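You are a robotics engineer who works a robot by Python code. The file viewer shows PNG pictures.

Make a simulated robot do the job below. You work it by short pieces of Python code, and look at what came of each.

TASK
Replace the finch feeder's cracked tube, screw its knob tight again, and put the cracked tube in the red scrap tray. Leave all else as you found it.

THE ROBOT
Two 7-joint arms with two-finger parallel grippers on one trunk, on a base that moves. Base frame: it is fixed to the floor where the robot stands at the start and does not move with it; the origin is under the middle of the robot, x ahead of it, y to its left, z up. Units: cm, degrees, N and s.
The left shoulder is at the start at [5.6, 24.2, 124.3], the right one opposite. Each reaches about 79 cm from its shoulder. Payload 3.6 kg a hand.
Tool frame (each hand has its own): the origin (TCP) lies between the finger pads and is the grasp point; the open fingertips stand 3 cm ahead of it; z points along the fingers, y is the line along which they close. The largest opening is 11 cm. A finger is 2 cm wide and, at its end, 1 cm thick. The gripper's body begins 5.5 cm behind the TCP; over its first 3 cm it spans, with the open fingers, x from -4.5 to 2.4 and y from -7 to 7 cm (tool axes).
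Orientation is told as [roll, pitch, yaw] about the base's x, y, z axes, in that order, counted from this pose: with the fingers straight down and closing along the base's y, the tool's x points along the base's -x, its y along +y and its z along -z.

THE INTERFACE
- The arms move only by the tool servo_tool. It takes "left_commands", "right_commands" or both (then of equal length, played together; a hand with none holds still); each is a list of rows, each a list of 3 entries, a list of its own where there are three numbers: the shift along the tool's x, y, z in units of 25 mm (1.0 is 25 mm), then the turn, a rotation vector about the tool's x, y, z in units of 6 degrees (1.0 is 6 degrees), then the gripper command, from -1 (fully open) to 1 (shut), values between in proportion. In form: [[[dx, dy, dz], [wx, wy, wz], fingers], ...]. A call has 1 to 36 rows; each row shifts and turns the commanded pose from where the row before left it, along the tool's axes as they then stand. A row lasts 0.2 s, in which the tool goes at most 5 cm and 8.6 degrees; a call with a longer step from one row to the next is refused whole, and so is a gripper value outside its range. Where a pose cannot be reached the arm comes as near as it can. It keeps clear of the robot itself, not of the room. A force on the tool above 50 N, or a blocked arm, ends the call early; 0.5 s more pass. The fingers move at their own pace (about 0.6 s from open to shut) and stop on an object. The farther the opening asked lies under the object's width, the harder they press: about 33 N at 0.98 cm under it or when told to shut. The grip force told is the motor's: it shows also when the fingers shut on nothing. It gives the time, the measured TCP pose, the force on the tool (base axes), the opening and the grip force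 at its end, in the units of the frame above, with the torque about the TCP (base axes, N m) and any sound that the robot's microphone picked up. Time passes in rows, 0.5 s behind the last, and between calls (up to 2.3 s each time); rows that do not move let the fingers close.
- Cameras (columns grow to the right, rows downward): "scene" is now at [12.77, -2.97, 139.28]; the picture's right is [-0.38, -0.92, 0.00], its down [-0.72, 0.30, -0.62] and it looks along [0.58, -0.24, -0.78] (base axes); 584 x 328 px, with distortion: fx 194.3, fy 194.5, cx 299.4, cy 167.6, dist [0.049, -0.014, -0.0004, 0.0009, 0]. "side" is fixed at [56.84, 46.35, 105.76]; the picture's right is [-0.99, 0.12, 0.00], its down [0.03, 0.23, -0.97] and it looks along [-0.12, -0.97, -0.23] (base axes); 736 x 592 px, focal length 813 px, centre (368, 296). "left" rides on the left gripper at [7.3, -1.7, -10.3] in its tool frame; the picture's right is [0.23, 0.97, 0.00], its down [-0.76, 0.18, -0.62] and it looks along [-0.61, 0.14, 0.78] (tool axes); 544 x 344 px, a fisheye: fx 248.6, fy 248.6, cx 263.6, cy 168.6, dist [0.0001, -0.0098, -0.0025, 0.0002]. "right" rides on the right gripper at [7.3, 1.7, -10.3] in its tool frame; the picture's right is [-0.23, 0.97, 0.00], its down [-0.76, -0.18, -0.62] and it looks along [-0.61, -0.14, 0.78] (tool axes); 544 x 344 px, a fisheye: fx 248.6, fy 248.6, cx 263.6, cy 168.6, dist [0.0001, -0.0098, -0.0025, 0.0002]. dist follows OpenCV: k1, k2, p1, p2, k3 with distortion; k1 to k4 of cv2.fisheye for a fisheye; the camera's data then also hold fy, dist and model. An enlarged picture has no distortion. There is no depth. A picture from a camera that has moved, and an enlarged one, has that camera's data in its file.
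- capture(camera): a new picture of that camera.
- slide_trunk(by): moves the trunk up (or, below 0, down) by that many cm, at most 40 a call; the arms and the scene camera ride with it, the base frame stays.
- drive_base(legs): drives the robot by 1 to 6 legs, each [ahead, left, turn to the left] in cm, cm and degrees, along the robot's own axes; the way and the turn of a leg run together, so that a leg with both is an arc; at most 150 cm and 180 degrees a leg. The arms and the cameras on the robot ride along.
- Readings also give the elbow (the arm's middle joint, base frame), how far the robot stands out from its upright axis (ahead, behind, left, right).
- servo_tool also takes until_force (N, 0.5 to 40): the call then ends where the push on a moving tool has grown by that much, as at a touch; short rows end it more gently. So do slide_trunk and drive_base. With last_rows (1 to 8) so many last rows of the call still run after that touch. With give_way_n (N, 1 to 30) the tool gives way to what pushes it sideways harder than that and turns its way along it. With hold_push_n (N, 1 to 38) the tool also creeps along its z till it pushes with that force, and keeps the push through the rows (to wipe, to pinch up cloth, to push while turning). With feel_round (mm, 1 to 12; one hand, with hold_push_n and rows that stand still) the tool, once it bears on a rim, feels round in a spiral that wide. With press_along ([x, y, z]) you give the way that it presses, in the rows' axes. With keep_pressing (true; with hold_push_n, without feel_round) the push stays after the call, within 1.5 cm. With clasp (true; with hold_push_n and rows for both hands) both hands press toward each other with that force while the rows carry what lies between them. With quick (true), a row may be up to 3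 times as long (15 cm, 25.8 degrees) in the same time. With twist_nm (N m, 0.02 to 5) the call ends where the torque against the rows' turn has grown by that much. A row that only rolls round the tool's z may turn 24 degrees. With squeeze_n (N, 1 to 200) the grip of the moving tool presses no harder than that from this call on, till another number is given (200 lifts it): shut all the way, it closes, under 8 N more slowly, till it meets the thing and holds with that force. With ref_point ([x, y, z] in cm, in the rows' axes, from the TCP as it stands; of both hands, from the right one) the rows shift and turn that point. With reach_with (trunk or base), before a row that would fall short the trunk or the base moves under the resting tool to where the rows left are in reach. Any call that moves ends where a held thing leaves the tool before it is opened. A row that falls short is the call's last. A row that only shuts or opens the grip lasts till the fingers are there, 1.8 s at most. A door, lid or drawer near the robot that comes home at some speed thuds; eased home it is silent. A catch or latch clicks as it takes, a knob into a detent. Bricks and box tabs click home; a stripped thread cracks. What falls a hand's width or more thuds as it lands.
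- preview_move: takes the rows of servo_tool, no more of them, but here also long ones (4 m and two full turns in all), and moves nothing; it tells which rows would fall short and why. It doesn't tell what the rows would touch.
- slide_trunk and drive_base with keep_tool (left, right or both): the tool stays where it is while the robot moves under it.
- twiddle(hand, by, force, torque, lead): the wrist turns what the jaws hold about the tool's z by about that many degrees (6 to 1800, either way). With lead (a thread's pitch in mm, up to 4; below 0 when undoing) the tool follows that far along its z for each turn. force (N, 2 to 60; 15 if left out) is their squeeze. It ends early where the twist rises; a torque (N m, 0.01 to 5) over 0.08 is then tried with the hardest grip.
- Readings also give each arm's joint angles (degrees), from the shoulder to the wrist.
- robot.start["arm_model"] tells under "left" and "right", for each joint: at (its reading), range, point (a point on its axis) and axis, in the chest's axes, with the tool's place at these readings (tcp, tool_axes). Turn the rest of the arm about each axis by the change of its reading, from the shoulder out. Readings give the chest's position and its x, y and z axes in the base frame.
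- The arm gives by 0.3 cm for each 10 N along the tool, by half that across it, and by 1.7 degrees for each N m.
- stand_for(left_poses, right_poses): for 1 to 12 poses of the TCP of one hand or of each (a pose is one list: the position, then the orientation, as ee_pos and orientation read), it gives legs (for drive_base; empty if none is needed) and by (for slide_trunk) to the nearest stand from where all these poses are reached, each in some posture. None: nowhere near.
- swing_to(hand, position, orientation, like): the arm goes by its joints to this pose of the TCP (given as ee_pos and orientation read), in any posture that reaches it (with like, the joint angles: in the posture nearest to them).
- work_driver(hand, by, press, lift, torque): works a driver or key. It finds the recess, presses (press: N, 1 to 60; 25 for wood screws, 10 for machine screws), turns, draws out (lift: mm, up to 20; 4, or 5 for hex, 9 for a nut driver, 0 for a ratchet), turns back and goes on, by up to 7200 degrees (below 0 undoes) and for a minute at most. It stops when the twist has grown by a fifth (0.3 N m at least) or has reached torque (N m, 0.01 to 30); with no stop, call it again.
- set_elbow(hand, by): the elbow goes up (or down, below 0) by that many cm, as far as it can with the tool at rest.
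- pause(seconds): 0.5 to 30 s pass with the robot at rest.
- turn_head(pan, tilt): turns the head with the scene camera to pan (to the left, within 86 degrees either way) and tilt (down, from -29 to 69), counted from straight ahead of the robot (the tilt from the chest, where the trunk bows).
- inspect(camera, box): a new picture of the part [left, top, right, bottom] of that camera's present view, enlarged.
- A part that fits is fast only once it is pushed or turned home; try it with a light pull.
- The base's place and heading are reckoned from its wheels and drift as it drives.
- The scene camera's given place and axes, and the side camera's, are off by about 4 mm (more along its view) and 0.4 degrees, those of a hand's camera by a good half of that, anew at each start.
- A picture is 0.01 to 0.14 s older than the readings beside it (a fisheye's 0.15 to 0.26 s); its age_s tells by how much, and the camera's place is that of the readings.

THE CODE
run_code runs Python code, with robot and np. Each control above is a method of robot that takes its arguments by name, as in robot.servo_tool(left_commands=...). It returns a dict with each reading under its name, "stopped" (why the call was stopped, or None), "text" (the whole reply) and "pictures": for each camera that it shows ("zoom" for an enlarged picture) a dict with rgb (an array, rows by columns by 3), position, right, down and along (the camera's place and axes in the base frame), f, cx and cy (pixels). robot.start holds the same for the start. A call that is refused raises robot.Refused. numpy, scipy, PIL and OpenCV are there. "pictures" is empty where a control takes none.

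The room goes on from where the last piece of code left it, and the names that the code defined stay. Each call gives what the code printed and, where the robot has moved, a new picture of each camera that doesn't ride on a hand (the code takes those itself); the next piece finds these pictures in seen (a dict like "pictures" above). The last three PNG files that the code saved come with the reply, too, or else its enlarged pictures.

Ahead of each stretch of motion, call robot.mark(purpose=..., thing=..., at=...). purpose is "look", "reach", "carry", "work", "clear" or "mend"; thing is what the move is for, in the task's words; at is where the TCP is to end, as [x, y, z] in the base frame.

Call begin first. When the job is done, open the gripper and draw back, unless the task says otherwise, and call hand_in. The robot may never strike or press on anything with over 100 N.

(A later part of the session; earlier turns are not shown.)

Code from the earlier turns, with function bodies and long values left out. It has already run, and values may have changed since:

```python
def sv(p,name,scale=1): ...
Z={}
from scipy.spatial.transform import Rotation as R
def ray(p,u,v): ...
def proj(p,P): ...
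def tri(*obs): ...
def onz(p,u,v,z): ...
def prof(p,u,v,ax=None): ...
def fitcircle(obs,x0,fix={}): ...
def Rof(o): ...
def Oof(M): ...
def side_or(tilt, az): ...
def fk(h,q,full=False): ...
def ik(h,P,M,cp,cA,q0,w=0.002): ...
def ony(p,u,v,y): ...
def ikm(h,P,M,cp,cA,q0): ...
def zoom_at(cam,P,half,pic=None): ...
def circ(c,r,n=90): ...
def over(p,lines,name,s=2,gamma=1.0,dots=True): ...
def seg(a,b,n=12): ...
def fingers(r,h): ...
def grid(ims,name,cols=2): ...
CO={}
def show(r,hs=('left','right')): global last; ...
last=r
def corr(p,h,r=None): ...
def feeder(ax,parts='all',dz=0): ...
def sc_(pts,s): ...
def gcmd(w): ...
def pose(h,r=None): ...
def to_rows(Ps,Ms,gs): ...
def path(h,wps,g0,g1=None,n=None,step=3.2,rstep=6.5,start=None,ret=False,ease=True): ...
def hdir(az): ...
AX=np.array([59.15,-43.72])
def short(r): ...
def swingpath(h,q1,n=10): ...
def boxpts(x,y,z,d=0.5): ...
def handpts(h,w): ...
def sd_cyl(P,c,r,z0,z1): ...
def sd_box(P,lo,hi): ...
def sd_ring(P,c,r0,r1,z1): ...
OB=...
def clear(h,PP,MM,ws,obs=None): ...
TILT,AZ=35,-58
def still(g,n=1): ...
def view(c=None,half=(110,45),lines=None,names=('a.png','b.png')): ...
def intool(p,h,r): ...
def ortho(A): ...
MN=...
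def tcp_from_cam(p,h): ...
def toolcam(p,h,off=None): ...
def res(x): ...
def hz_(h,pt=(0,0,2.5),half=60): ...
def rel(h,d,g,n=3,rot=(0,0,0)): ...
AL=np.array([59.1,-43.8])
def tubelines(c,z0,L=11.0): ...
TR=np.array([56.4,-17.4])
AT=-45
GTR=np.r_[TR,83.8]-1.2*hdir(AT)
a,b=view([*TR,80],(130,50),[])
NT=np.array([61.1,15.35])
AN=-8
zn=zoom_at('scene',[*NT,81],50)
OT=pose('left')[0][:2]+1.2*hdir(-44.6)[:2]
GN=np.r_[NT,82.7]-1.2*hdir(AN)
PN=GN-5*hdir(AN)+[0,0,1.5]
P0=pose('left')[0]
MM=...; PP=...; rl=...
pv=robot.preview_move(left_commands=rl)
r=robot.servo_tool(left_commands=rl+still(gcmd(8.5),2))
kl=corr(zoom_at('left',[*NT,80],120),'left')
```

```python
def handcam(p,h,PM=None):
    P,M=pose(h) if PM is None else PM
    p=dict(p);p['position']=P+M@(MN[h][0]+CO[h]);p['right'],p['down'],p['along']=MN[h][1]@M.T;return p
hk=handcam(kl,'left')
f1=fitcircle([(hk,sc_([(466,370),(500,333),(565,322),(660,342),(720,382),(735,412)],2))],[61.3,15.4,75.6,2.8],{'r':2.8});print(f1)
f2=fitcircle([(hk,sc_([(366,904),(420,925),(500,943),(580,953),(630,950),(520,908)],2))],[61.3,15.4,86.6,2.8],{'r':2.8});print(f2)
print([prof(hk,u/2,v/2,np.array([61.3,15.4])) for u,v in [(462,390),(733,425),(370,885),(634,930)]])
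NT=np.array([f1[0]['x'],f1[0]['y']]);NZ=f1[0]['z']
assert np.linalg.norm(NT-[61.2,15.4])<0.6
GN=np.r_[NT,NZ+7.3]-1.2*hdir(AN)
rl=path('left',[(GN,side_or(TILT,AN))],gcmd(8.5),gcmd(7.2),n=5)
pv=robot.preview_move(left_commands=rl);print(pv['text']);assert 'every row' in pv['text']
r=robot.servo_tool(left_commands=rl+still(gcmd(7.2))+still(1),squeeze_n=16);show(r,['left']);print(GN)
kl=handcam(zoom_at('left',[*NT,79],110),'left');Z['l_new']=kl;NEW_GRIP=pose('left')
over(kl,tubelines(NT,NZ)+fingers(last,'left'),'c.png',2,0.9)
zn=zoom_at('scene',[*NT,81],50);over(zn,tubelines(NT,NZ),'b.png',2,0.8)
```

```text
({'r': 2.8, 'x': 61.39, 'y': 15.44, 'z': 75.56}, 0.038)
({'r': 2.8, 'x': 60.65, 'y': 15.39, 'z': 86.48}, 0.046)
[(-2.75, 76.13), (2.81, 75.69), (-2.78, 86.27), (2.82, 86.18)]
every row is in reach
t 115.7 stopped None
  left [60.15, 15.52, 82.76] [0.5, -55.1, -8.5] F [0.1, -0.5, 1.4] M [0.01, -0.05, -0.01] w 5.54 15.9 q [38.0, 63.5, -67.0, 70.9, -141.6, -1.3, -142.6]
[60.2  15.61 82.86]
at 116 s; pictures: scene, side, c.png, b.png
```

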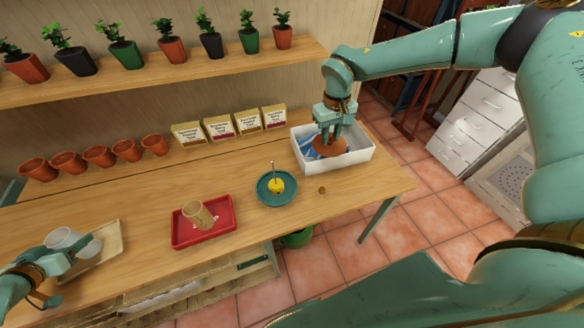

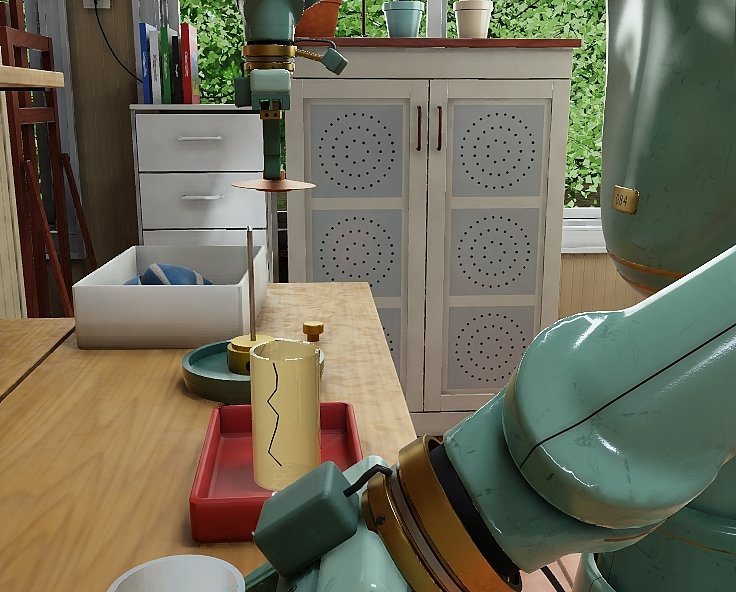

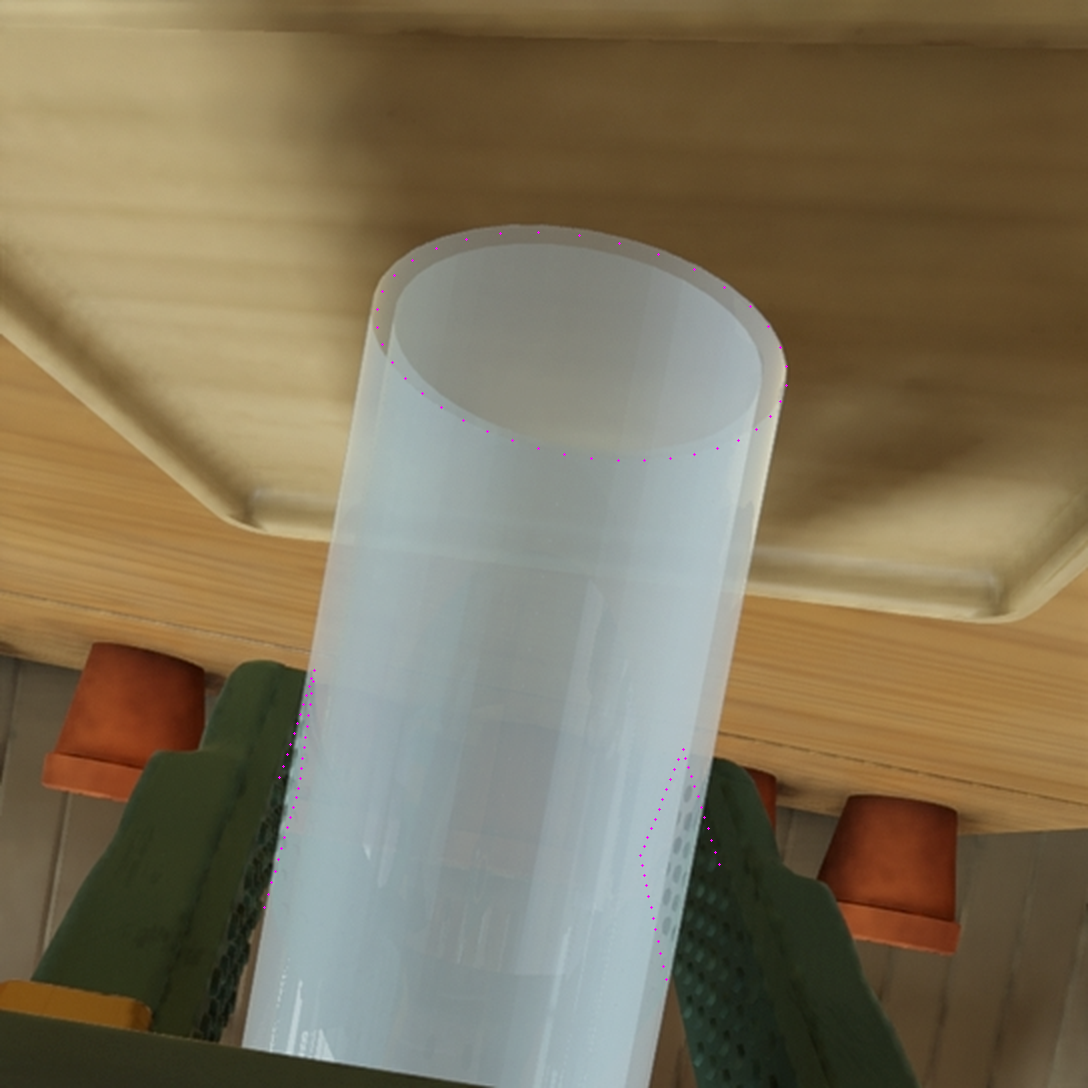

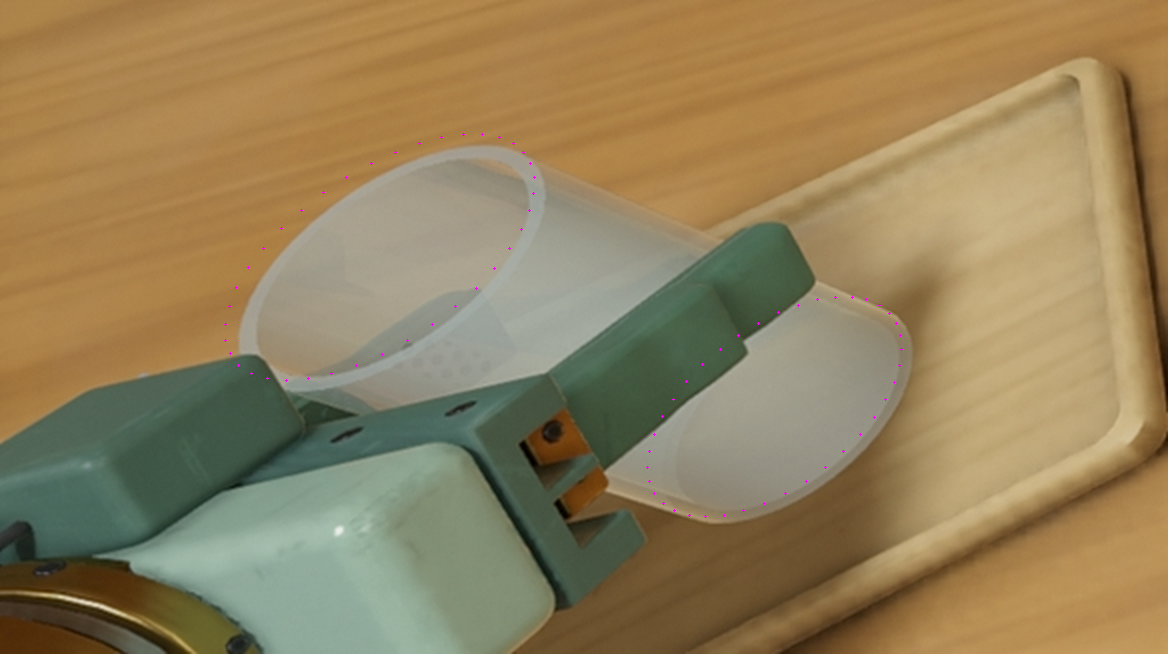

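```python
tb=sc_([(371,315),(400,262),(470,231),(535,224),(640,240),(730,285),(787,368)],2)
fn=fitcircle([(kl,tb)],[61.3,15.4,75.6,2.8],{'r':2.8});print(fn)
ti=sc_([(394,320),(430,270),(545,243),(660,264),(735,315),(762,372),(720,435),(620,452),(500,422),(425,375)],2)
fi=fitcircle([(kl,ti)],[61.3,15.4,75.6,2.5],{'r':2.5});print(fi)
Pg,Mg=NEW_GRIP
TB=Mg.T@(np.array([fn[0]['x'],fn[0]['y'],fn[0]['z']])-Pg);print('tube bottom in tool',TB)
def Rz(a): return R.from_euler('z',a,degrees=True).as_matrix()
Mt=Rz(-49.6)@Mg;print(Oof(Mt))
AL=np.array([59.17,-43.72])
Pt=np.r_[AL,80.9]-Mt@TB
rl,PP,MM=path('left',[([*Pg[:2],88],Mg),([59,8,97],Rz(-6)@Mg),([57.5,-17,102],Rz(-33)@Mg),([58.2,-38.5,103],Rz(-47.5)@Mg),([*Pt[:2],101.3],Mt),(Pt,Mt)],1,ret=True,step=3.5)
print(len(rl),PP.round(1).tolist());print(clear('left',PP,MM,5.6,['tray','old','rim','table']))
pv=robot.preview_move(left_commands=rl);print(pv['text'])
```

```text
({'r': 2.8, 'x': 61.25, 'y': 15.4, 'z': 75.58}, 0.028)
({'r': 2.5, 'x': 61.25, 'y': 15.42, 'z': 75.58}, 0.053)
tube bottom in tool [5.26 0.   5.02]
[  0.5 -55.1 -58.1]
27 [[60.2, 15.5, 82.8], [60.2, 15.5, 84.0], [60.2, 15.5, 85.7], [60.2, 15.5, 87.7], [60.1, 15.0, 90.1], [59.7, 13.2, 92.9], [59.3, 10.3, 95.6], [58.9, 7.4, 97.2], [58.7, 4.5, 98.3], [58.4, 1.1, 99.3], [58.1, -2.4, 100.1], [57.9, -6.1, 100.7], [57.7, -9.9, 101.3], [57.5, -13.6, 101.7], [57.5, -17.2, 102.0], [57.5, -20.8, 102.3], [57.6, -24.4, 102.5], [57.7, -28.0, 102.7], [57.9, -31.6, 102.9], [58.0, -35.1, 103.0], [58.2, -38.6, 103.0], [58.5, -42.5, 101.8], [58.5, -42.8, 99.8], [58.5, -42.8, 97.2], [58.5, -42.8, 94.5], [58.5, -42.8, 91.9], [58.5, -42.8, 89.7], [58.5, -42.8, 88.1]]
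{}
every row is in reach
at 116 s; pictures: scene, side
```

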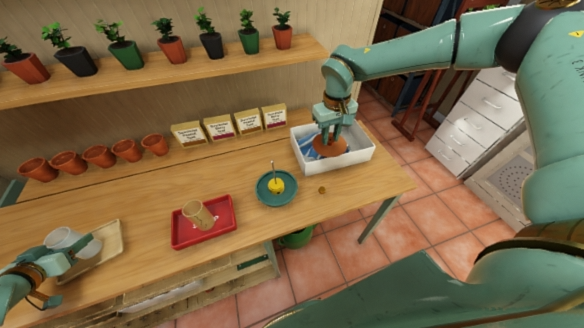

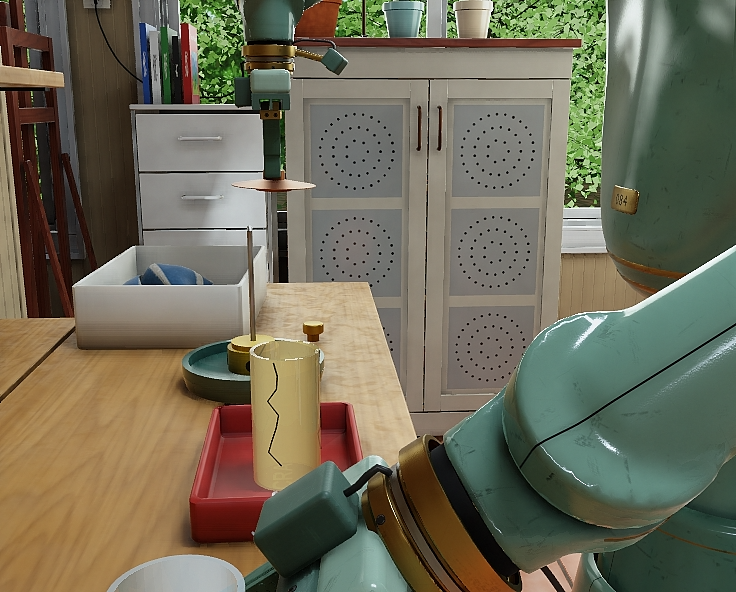

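```python
Z['spigot']=view([*AX,81],(62,40),[])
robot.mark(purpose='carry',thing='new tube',at=(Pt-[0,0,1.75]).tolist())
rl=path('left',[([*Pg[:2],88],Mg),([59,8,97],Rz(-6)@Mg),([57.5,-17,102],Rz(-33)@Mg),([58.2,-38.5,103],Rz(-47.5)@Mg),([*Pt[:2],101.6],Mt)],1,step=3.5)
r=robot.servo_tool(left_commands=rl);show(r,['left'])
assert r['stopped'] is None and np.linalg.norm(pose('left')[0][:2]-Pt[:2])<0.8 and r['left_gripper_width']>5.3
r=robot.servo_tool(left_commands=path('left',[(Pt-[0,0,0.3],Mt)],1,n=8)+still(1,2));show(r,['left']);print(Pt)
kl=handcam(zoom_at('left',[*AL,80.5],75),'left')
P,M=pose('left');B=P+M@TB;print('bottom',B)
over(kl,[circ(B,2.8,40),circ([*AL,79.75],2.42,40)],'c.png',2,0.8)
a,b=view([*AX,81],(62,40),[])
```

```text
t 120.9 stopped None
  left [58.88, -42.74, 101.54] [0.4, -55.0, -57.7] F [-0.3, 0.4, -0.1] M [0.03, 0.04, 0.01] w 5.54 16.4 q [81.7, 17.6, -93.7, 93.9, -145.4, 39.4, -151.6]
t 123.1 stopped None
  left [58.21, -42.82, 87.6] [0.4, -55.0, -58.2] F [0.4, 0.8, -0.7] M [-0.03, 0.01, 0.01] w 5.54 16.5 q [65.6, 12.9, -95.6, 77.8, -154.5, 24.7, -149.7]
[ 58.55 -42.8   88.08]
bottom [ 58.82 -43.73  80.42]
at 123 s; pictures: scene, side, c.png, a.png, b.png
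```

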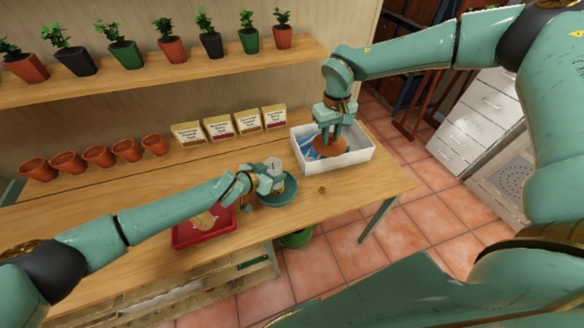

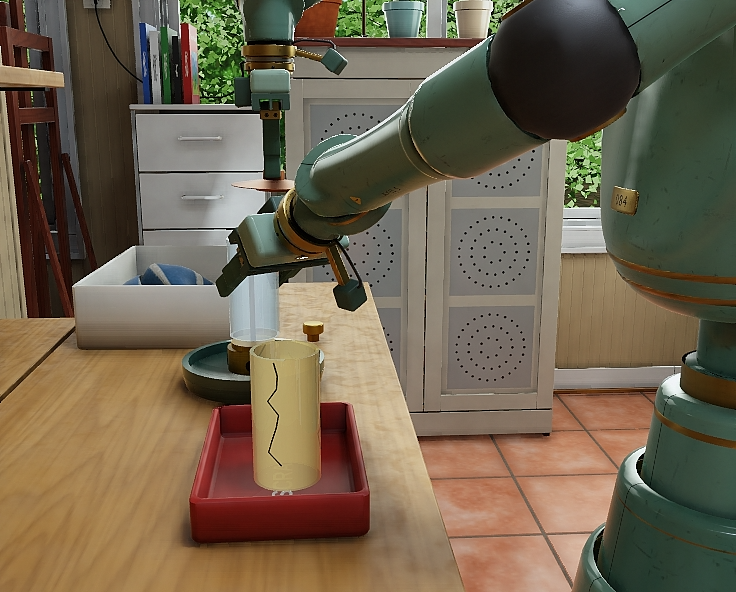

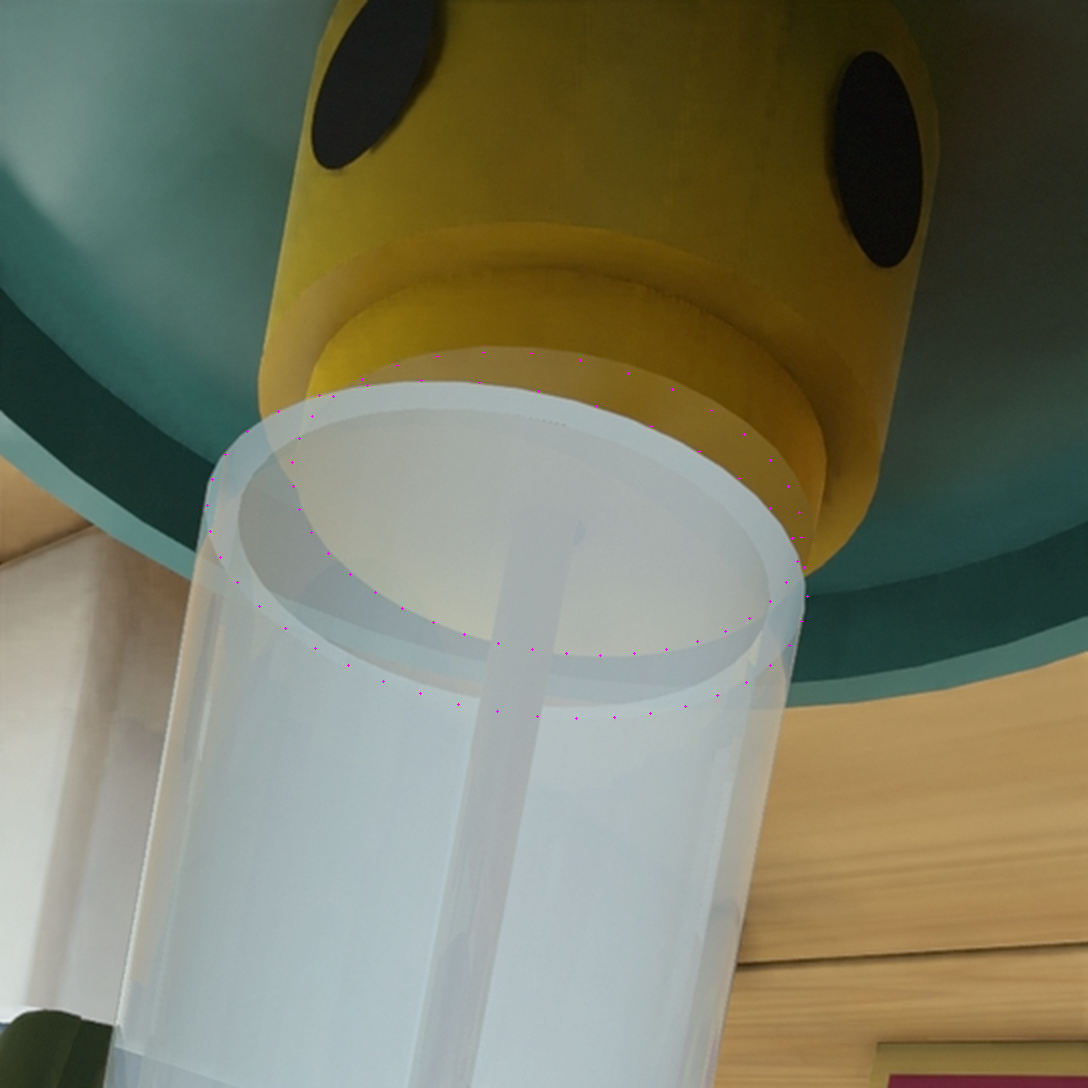

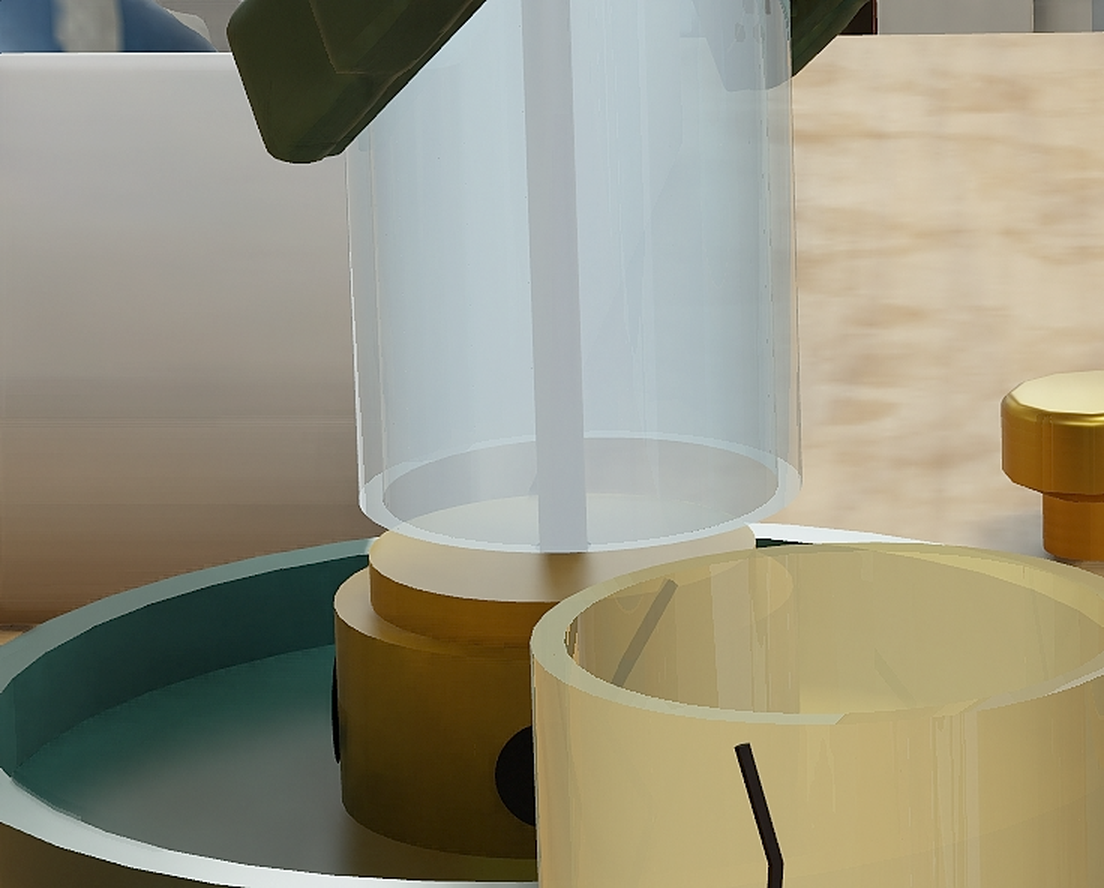

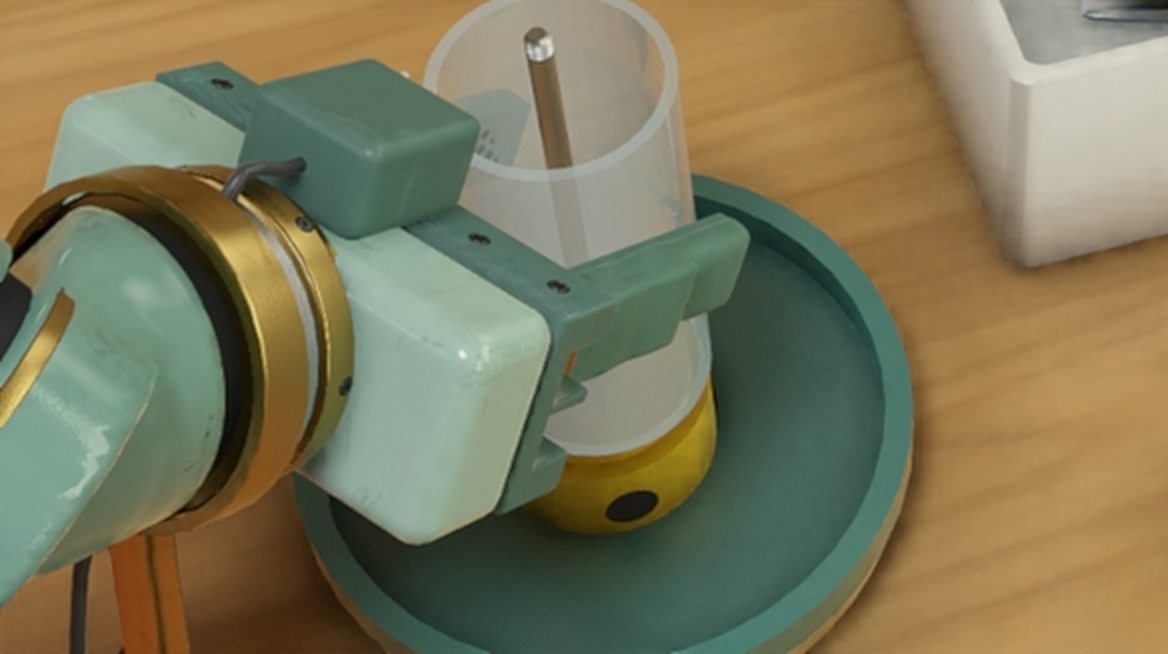

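```python
def axis_from(pairs):
    A=[];bb=[]
    for p,s,(l,r_) in pairs:
        o,d1=ray(p,l[0]/s,l[1]/s);_,d2=ray(p,r_[0]/s,r_[1]/s)
        d=d1[:2]/np.linalg.norm(d1[:2])+d2[:2]/np.linalg.norm(d2[:2]);d/=np.linalg.norm(d)
        n=np.array([-d[1],d[0]]);A.append(n);bb.append(n@o[:2])
    return np.linalg.lstsq(np.array(A),np.array(bb),rcond=None)[0]
t_ax=axis_from([(a,1.5,((360,500),(802,485))),(kl,2,((205,500),(805,600)))])
s_ax=axis_from([(a,1.5,((369,556),(756,540))),(kl,2,((258,375),(878,480)))])
print(t_ax,s_ax,s_ax-t_ax)
ft=fitcircle([(kl,sc_([(206,495),(250,428),(330,392),(430,381),(560,396),(680,440),(765,510),(806,590),(750,682),(600,718),(420,692),(280,625)],2))],[*B,2.8],{'r':2.8});print(ft)
fs=fitcircle([(kl,sc_([(370,378),(440,353),(520,346),(640,367),(740,420),(805,490),(700,643),(610,657),(450,630),(340,565),(302,495)],2))],[*AL,79.75,2.42],{'r':2.44});print(fs)
fs2=fitcircle([(kl,sc_([(258,378),(310,288),(400,241),(530,222),(660,241),(790,310),(879,470),(850,535)],2))],[*AL,79.15,2.92],{'r':2.92});print(fs2)
print([prof(a,u/1.5,v/1.5) for u,v in [(360,500),(802,485),(369,556),(756,540),(383,500),(778,486)]])
```

```text
[ 58.84 -43.8 ] [ 59.1  -43.54] [0.25 0.25]
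({'r': 2.8, 'x': 58.8, 'y': -43.74, 'z': 80.42}, 0.04)
({'r': 2.44, 'x': 59.16, 'y': -43.58, 'z': 79.79}, 0.034)
({'r': 2.92, 'x': 59.24, 'y': -43.7, 'z': 79.1}, 0.031)
[(2.49, 80.42), (-3.1, 80.4), (2.4, 79.68), (-2.5, 79.68), (2.2, 80.41), (-2.8, 80.39)]
at 123 s; pictures: none, as the robot has not moved
```

```python
r=robot.servo_tool(left_commands=rel('left',[0.26,0.24,-0.25],1,1)+rel('left',[0,0,-0.2],1,1)+still(1,1));show(r,['left'])
kl=handcam(zoom_at('left',[*AL,80.5],75),'left')
P,M=pose('left');B=P+M@TB;print('bottom',B)
over(kl,[],'c.png',2,0.8)
a,b=view([*AX,81],(62,40),[])
```

```text
t 123.8 stopped None
  left [58.71, -42.49, 87.27] [0.4, -55.0, -58.2] F [-0.3, 0.6, -0.9] M [0.01, -0.01, -0.02] w 5.54 16.1 q [65.7, 12.8, -96.2, 76.5, -153.3, 23.2, -149.9]
bottom [ 59.32 -43.4   80.09]
at 124 s; pictures: scene, side, c.png, a.png, b.png
```

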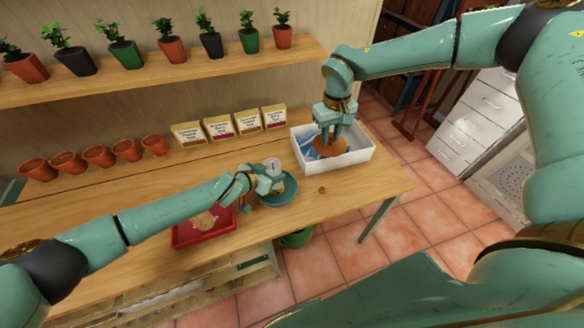

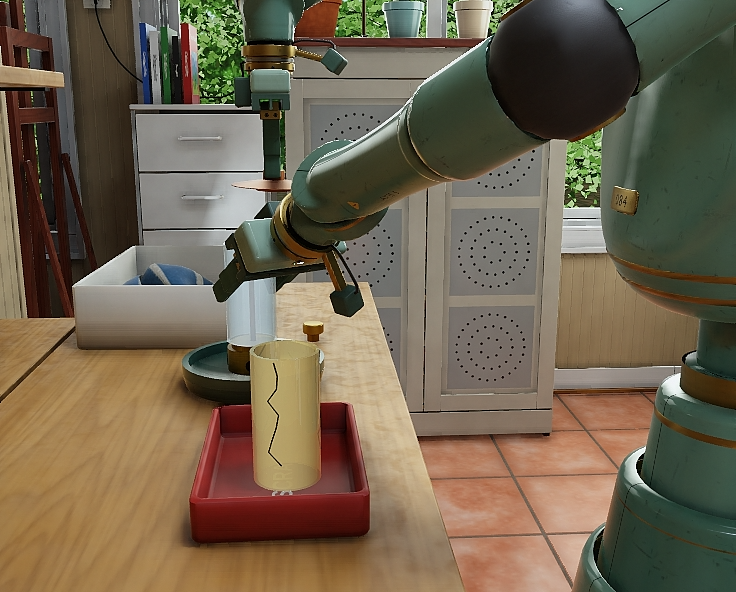

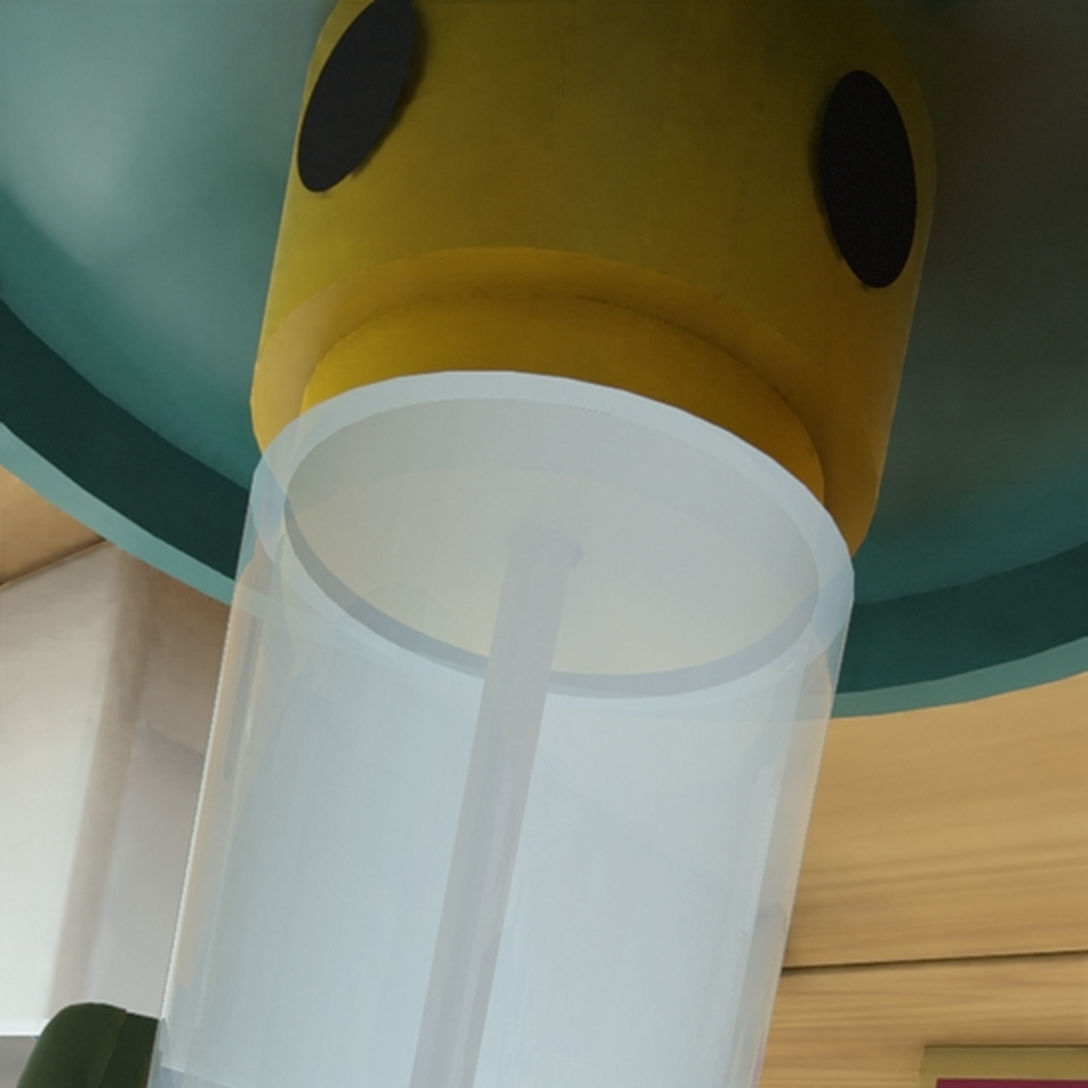

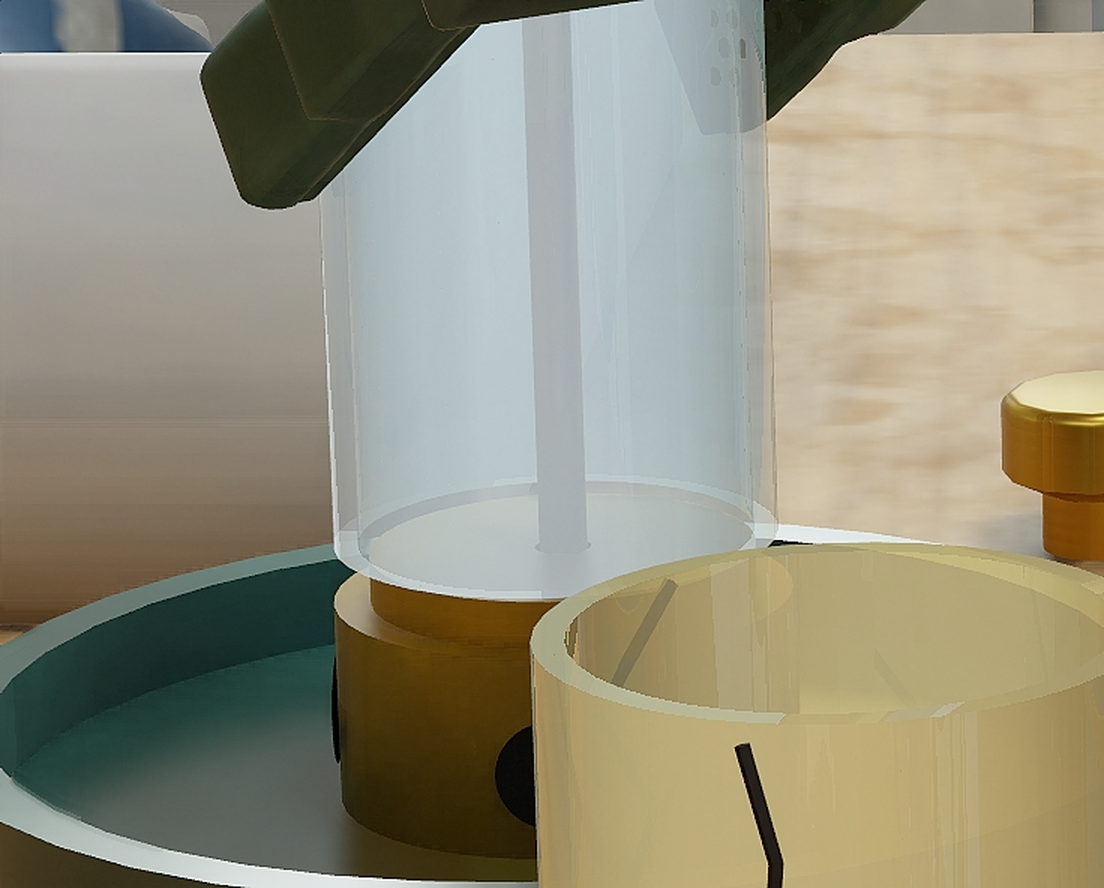

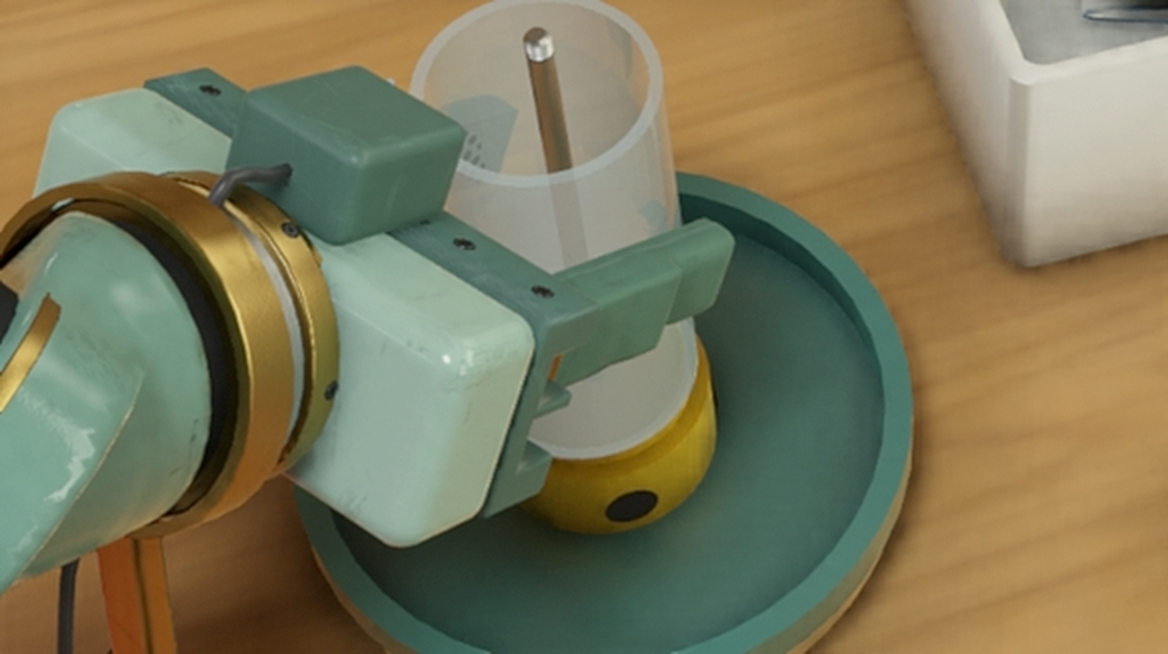

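```python
t_ax=axis_from([(a,1.5,((333,547),(778,532))),(kl,2,((250,487),(854,590)))])
s_ax=axis_from([(a,1.5,((369,556),(756,540))),(kl,2,((250,400),(877,503)))])
d=s_ax-t_ax;print(d,[prof(a,u/1.5,v/1.5) for u,v in [(333,547),(778,532)]])
d=np.clip(d*0.8,-0.08,0.08)
z0=pose('left')[0][2]
r=robot.servo_tool(left_commands=rel('left',[d[0],d[1],-0.03],1,1)+rel('left',[0,0,-1.1],1,9),until_force=4);show(r,['left']);print(z0-pose('left')[0][2])
kl=handcam(zoom_at('left',[*AL,80.5],75),'left')
over(kl,[],'c.png',2,0.8)
a,b=view([*AX,81],(62,40),[])
```

```text
[-0.08  0.04] [(2.85, 79.82), (-2.78, 79.78)]
t 125.7 stopped stopped in row 7 (left hand): the force on the tool changed by as much as was asked; the commanded pose now lies on the row's line, as far along as the tool got
  left [58.56, -42.56, 86.91] [0.4, -55.0, -58.2] F [0.5, -0.3, -0.2] M [-0.01, 0.0, 0.01] w 5.54 16.3 q [65.6, 12.6, -96.3, 75.9, -153.1, 22.7, -150.0]
0.35999999999999943
at 126 s; pictures: scene, side, c.png, a.png, b.png
```

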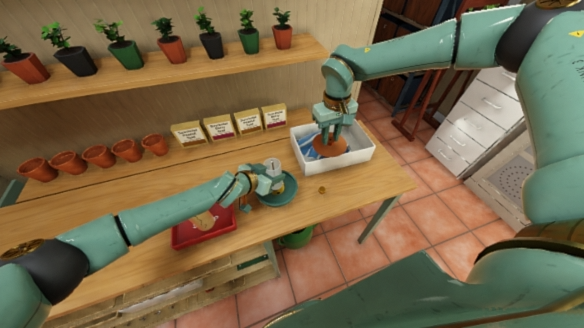

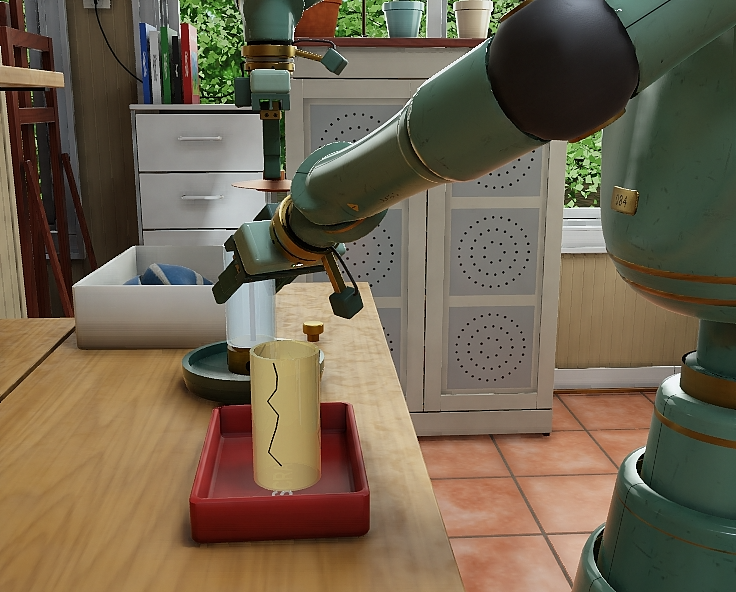

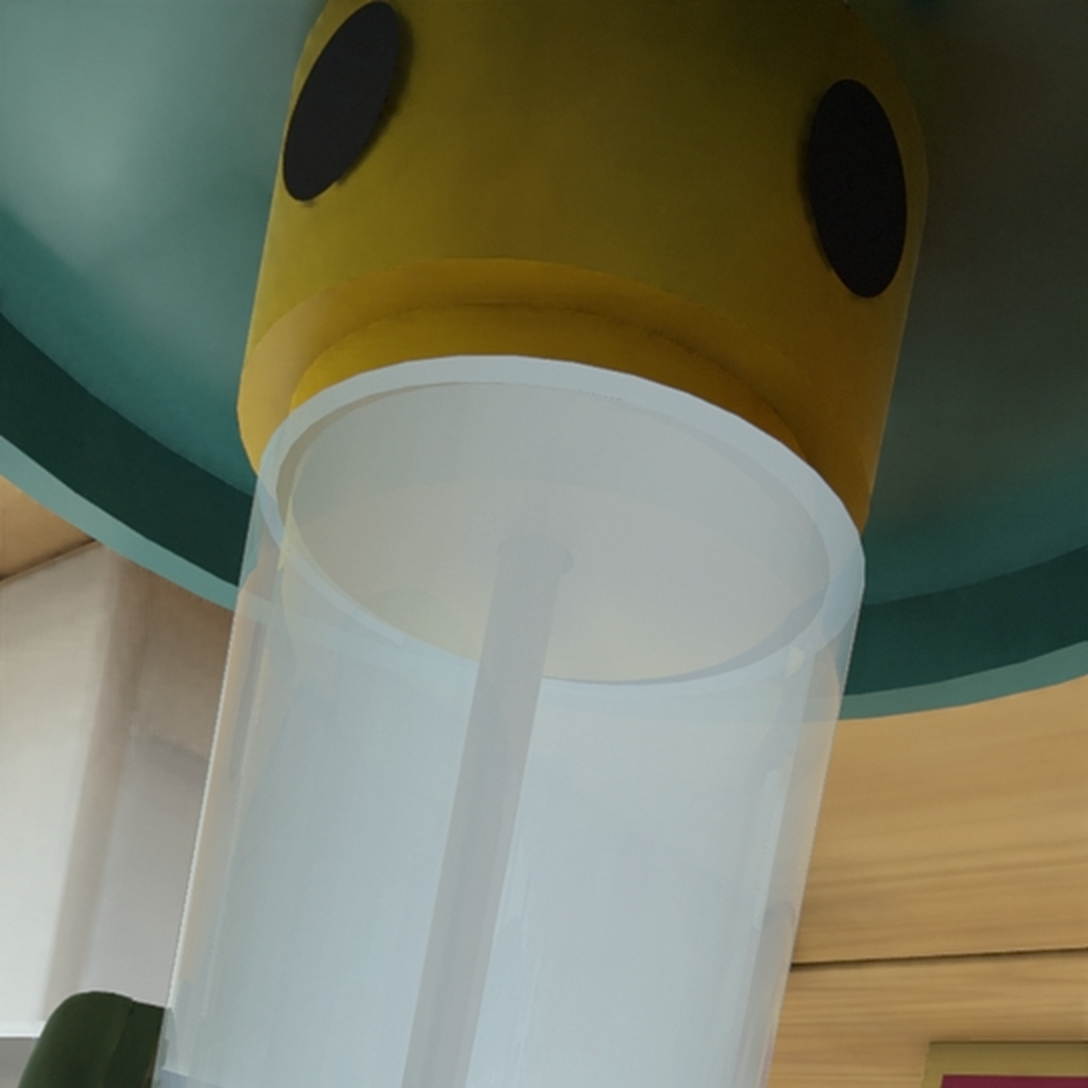

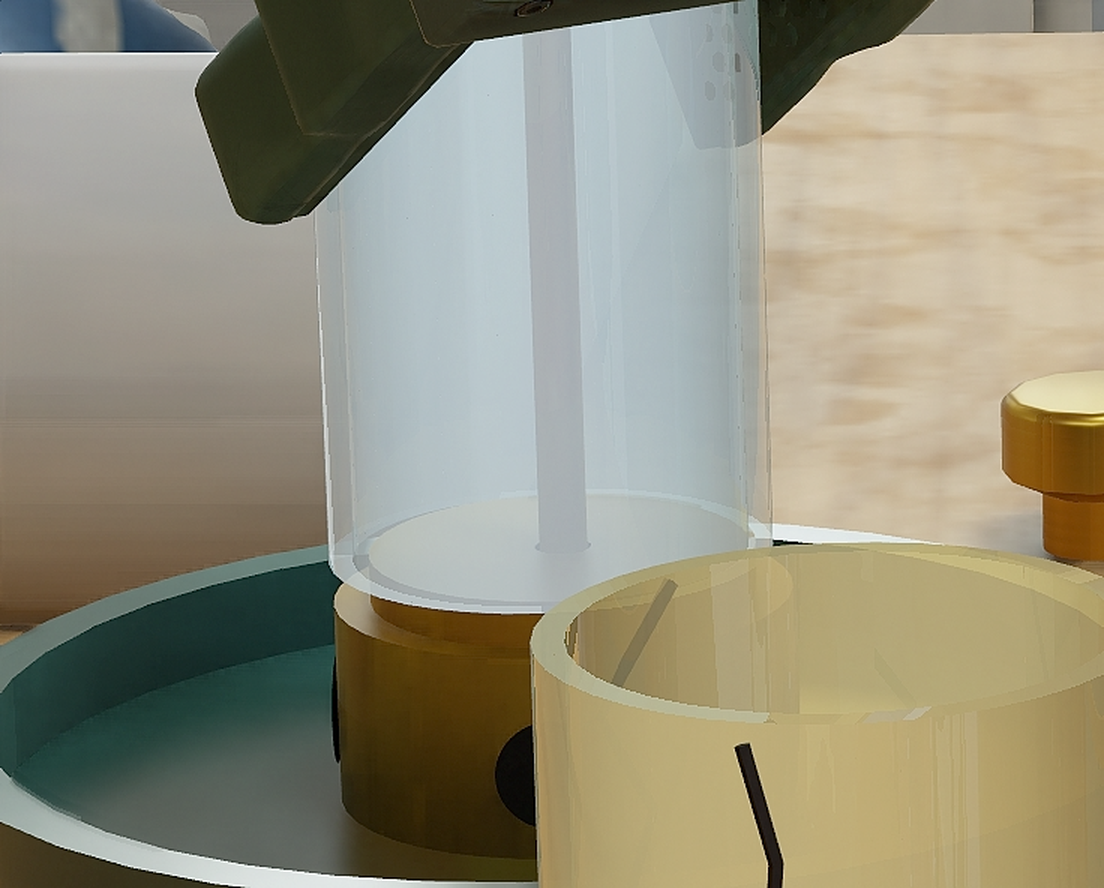

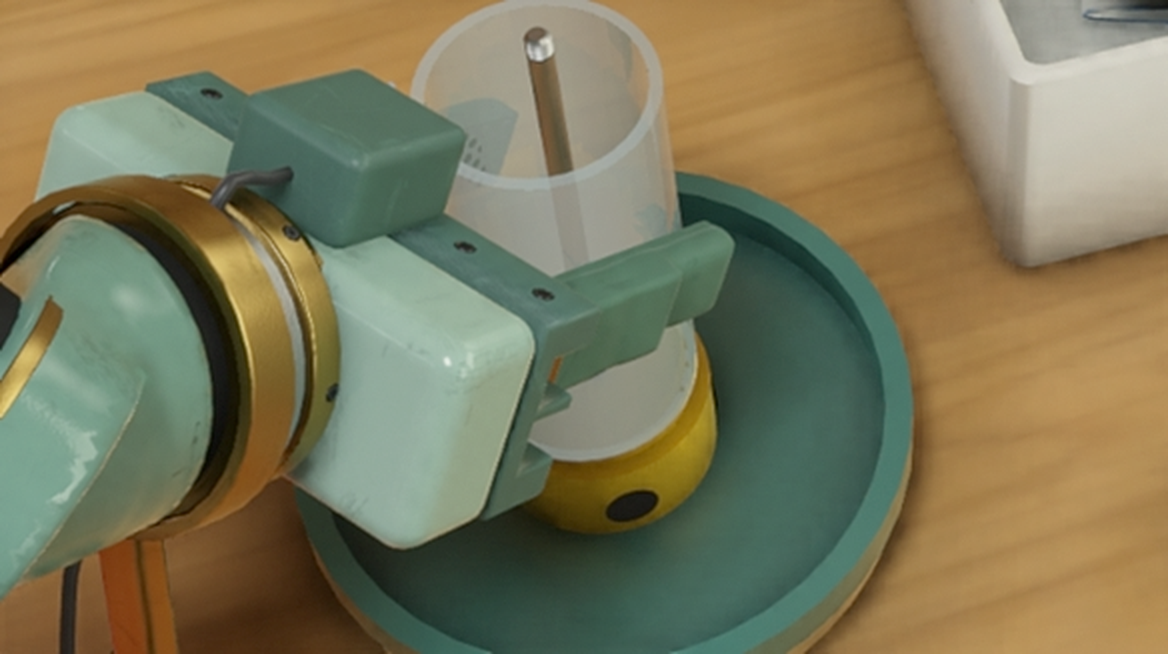

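```python
t_ax=axis_from([(a,1.5,((329,560),(773,544))),(kl,2,((257,472),(865,575)))])
s_ax=axis_from([(a,1.5,((369,556),(756,540))),(kl,2,((237,410),(869,515)))])
d=s_ax-t_ax;print(d,[prof(a,u/1.5,v/1.5) for u,v in [(329,560),(773,544)]])
r=robot.servo_tool(left_commands=rel('left',[d[0],d[1],0],1,1)+still(1,1));show(r,['left'])
kl=handcam(zoom_at('left',[*AL,80.5],75),'left')
over(kl,[],'c.png',2,0.8)
a,b=view([*AX,81],(62,40),[])
```

```text
[-0.14 -0.09] [(2.9, 79.65), (-2.71, 79.62)]
t 126.1 stopped None
  left [58.39, -42.73, 87.14] [0.4, -55.0, -58.2] F [-0.1, -0.3, -0.4] M [0.01, -0.02, 0.01] w 5.54 16.3 q [65.3, 12.6, -96.0, 76.3, -153.8, 23.3, -149.8]
at 126 s; pictures: scene, side, c.png, a.png, b.png
```

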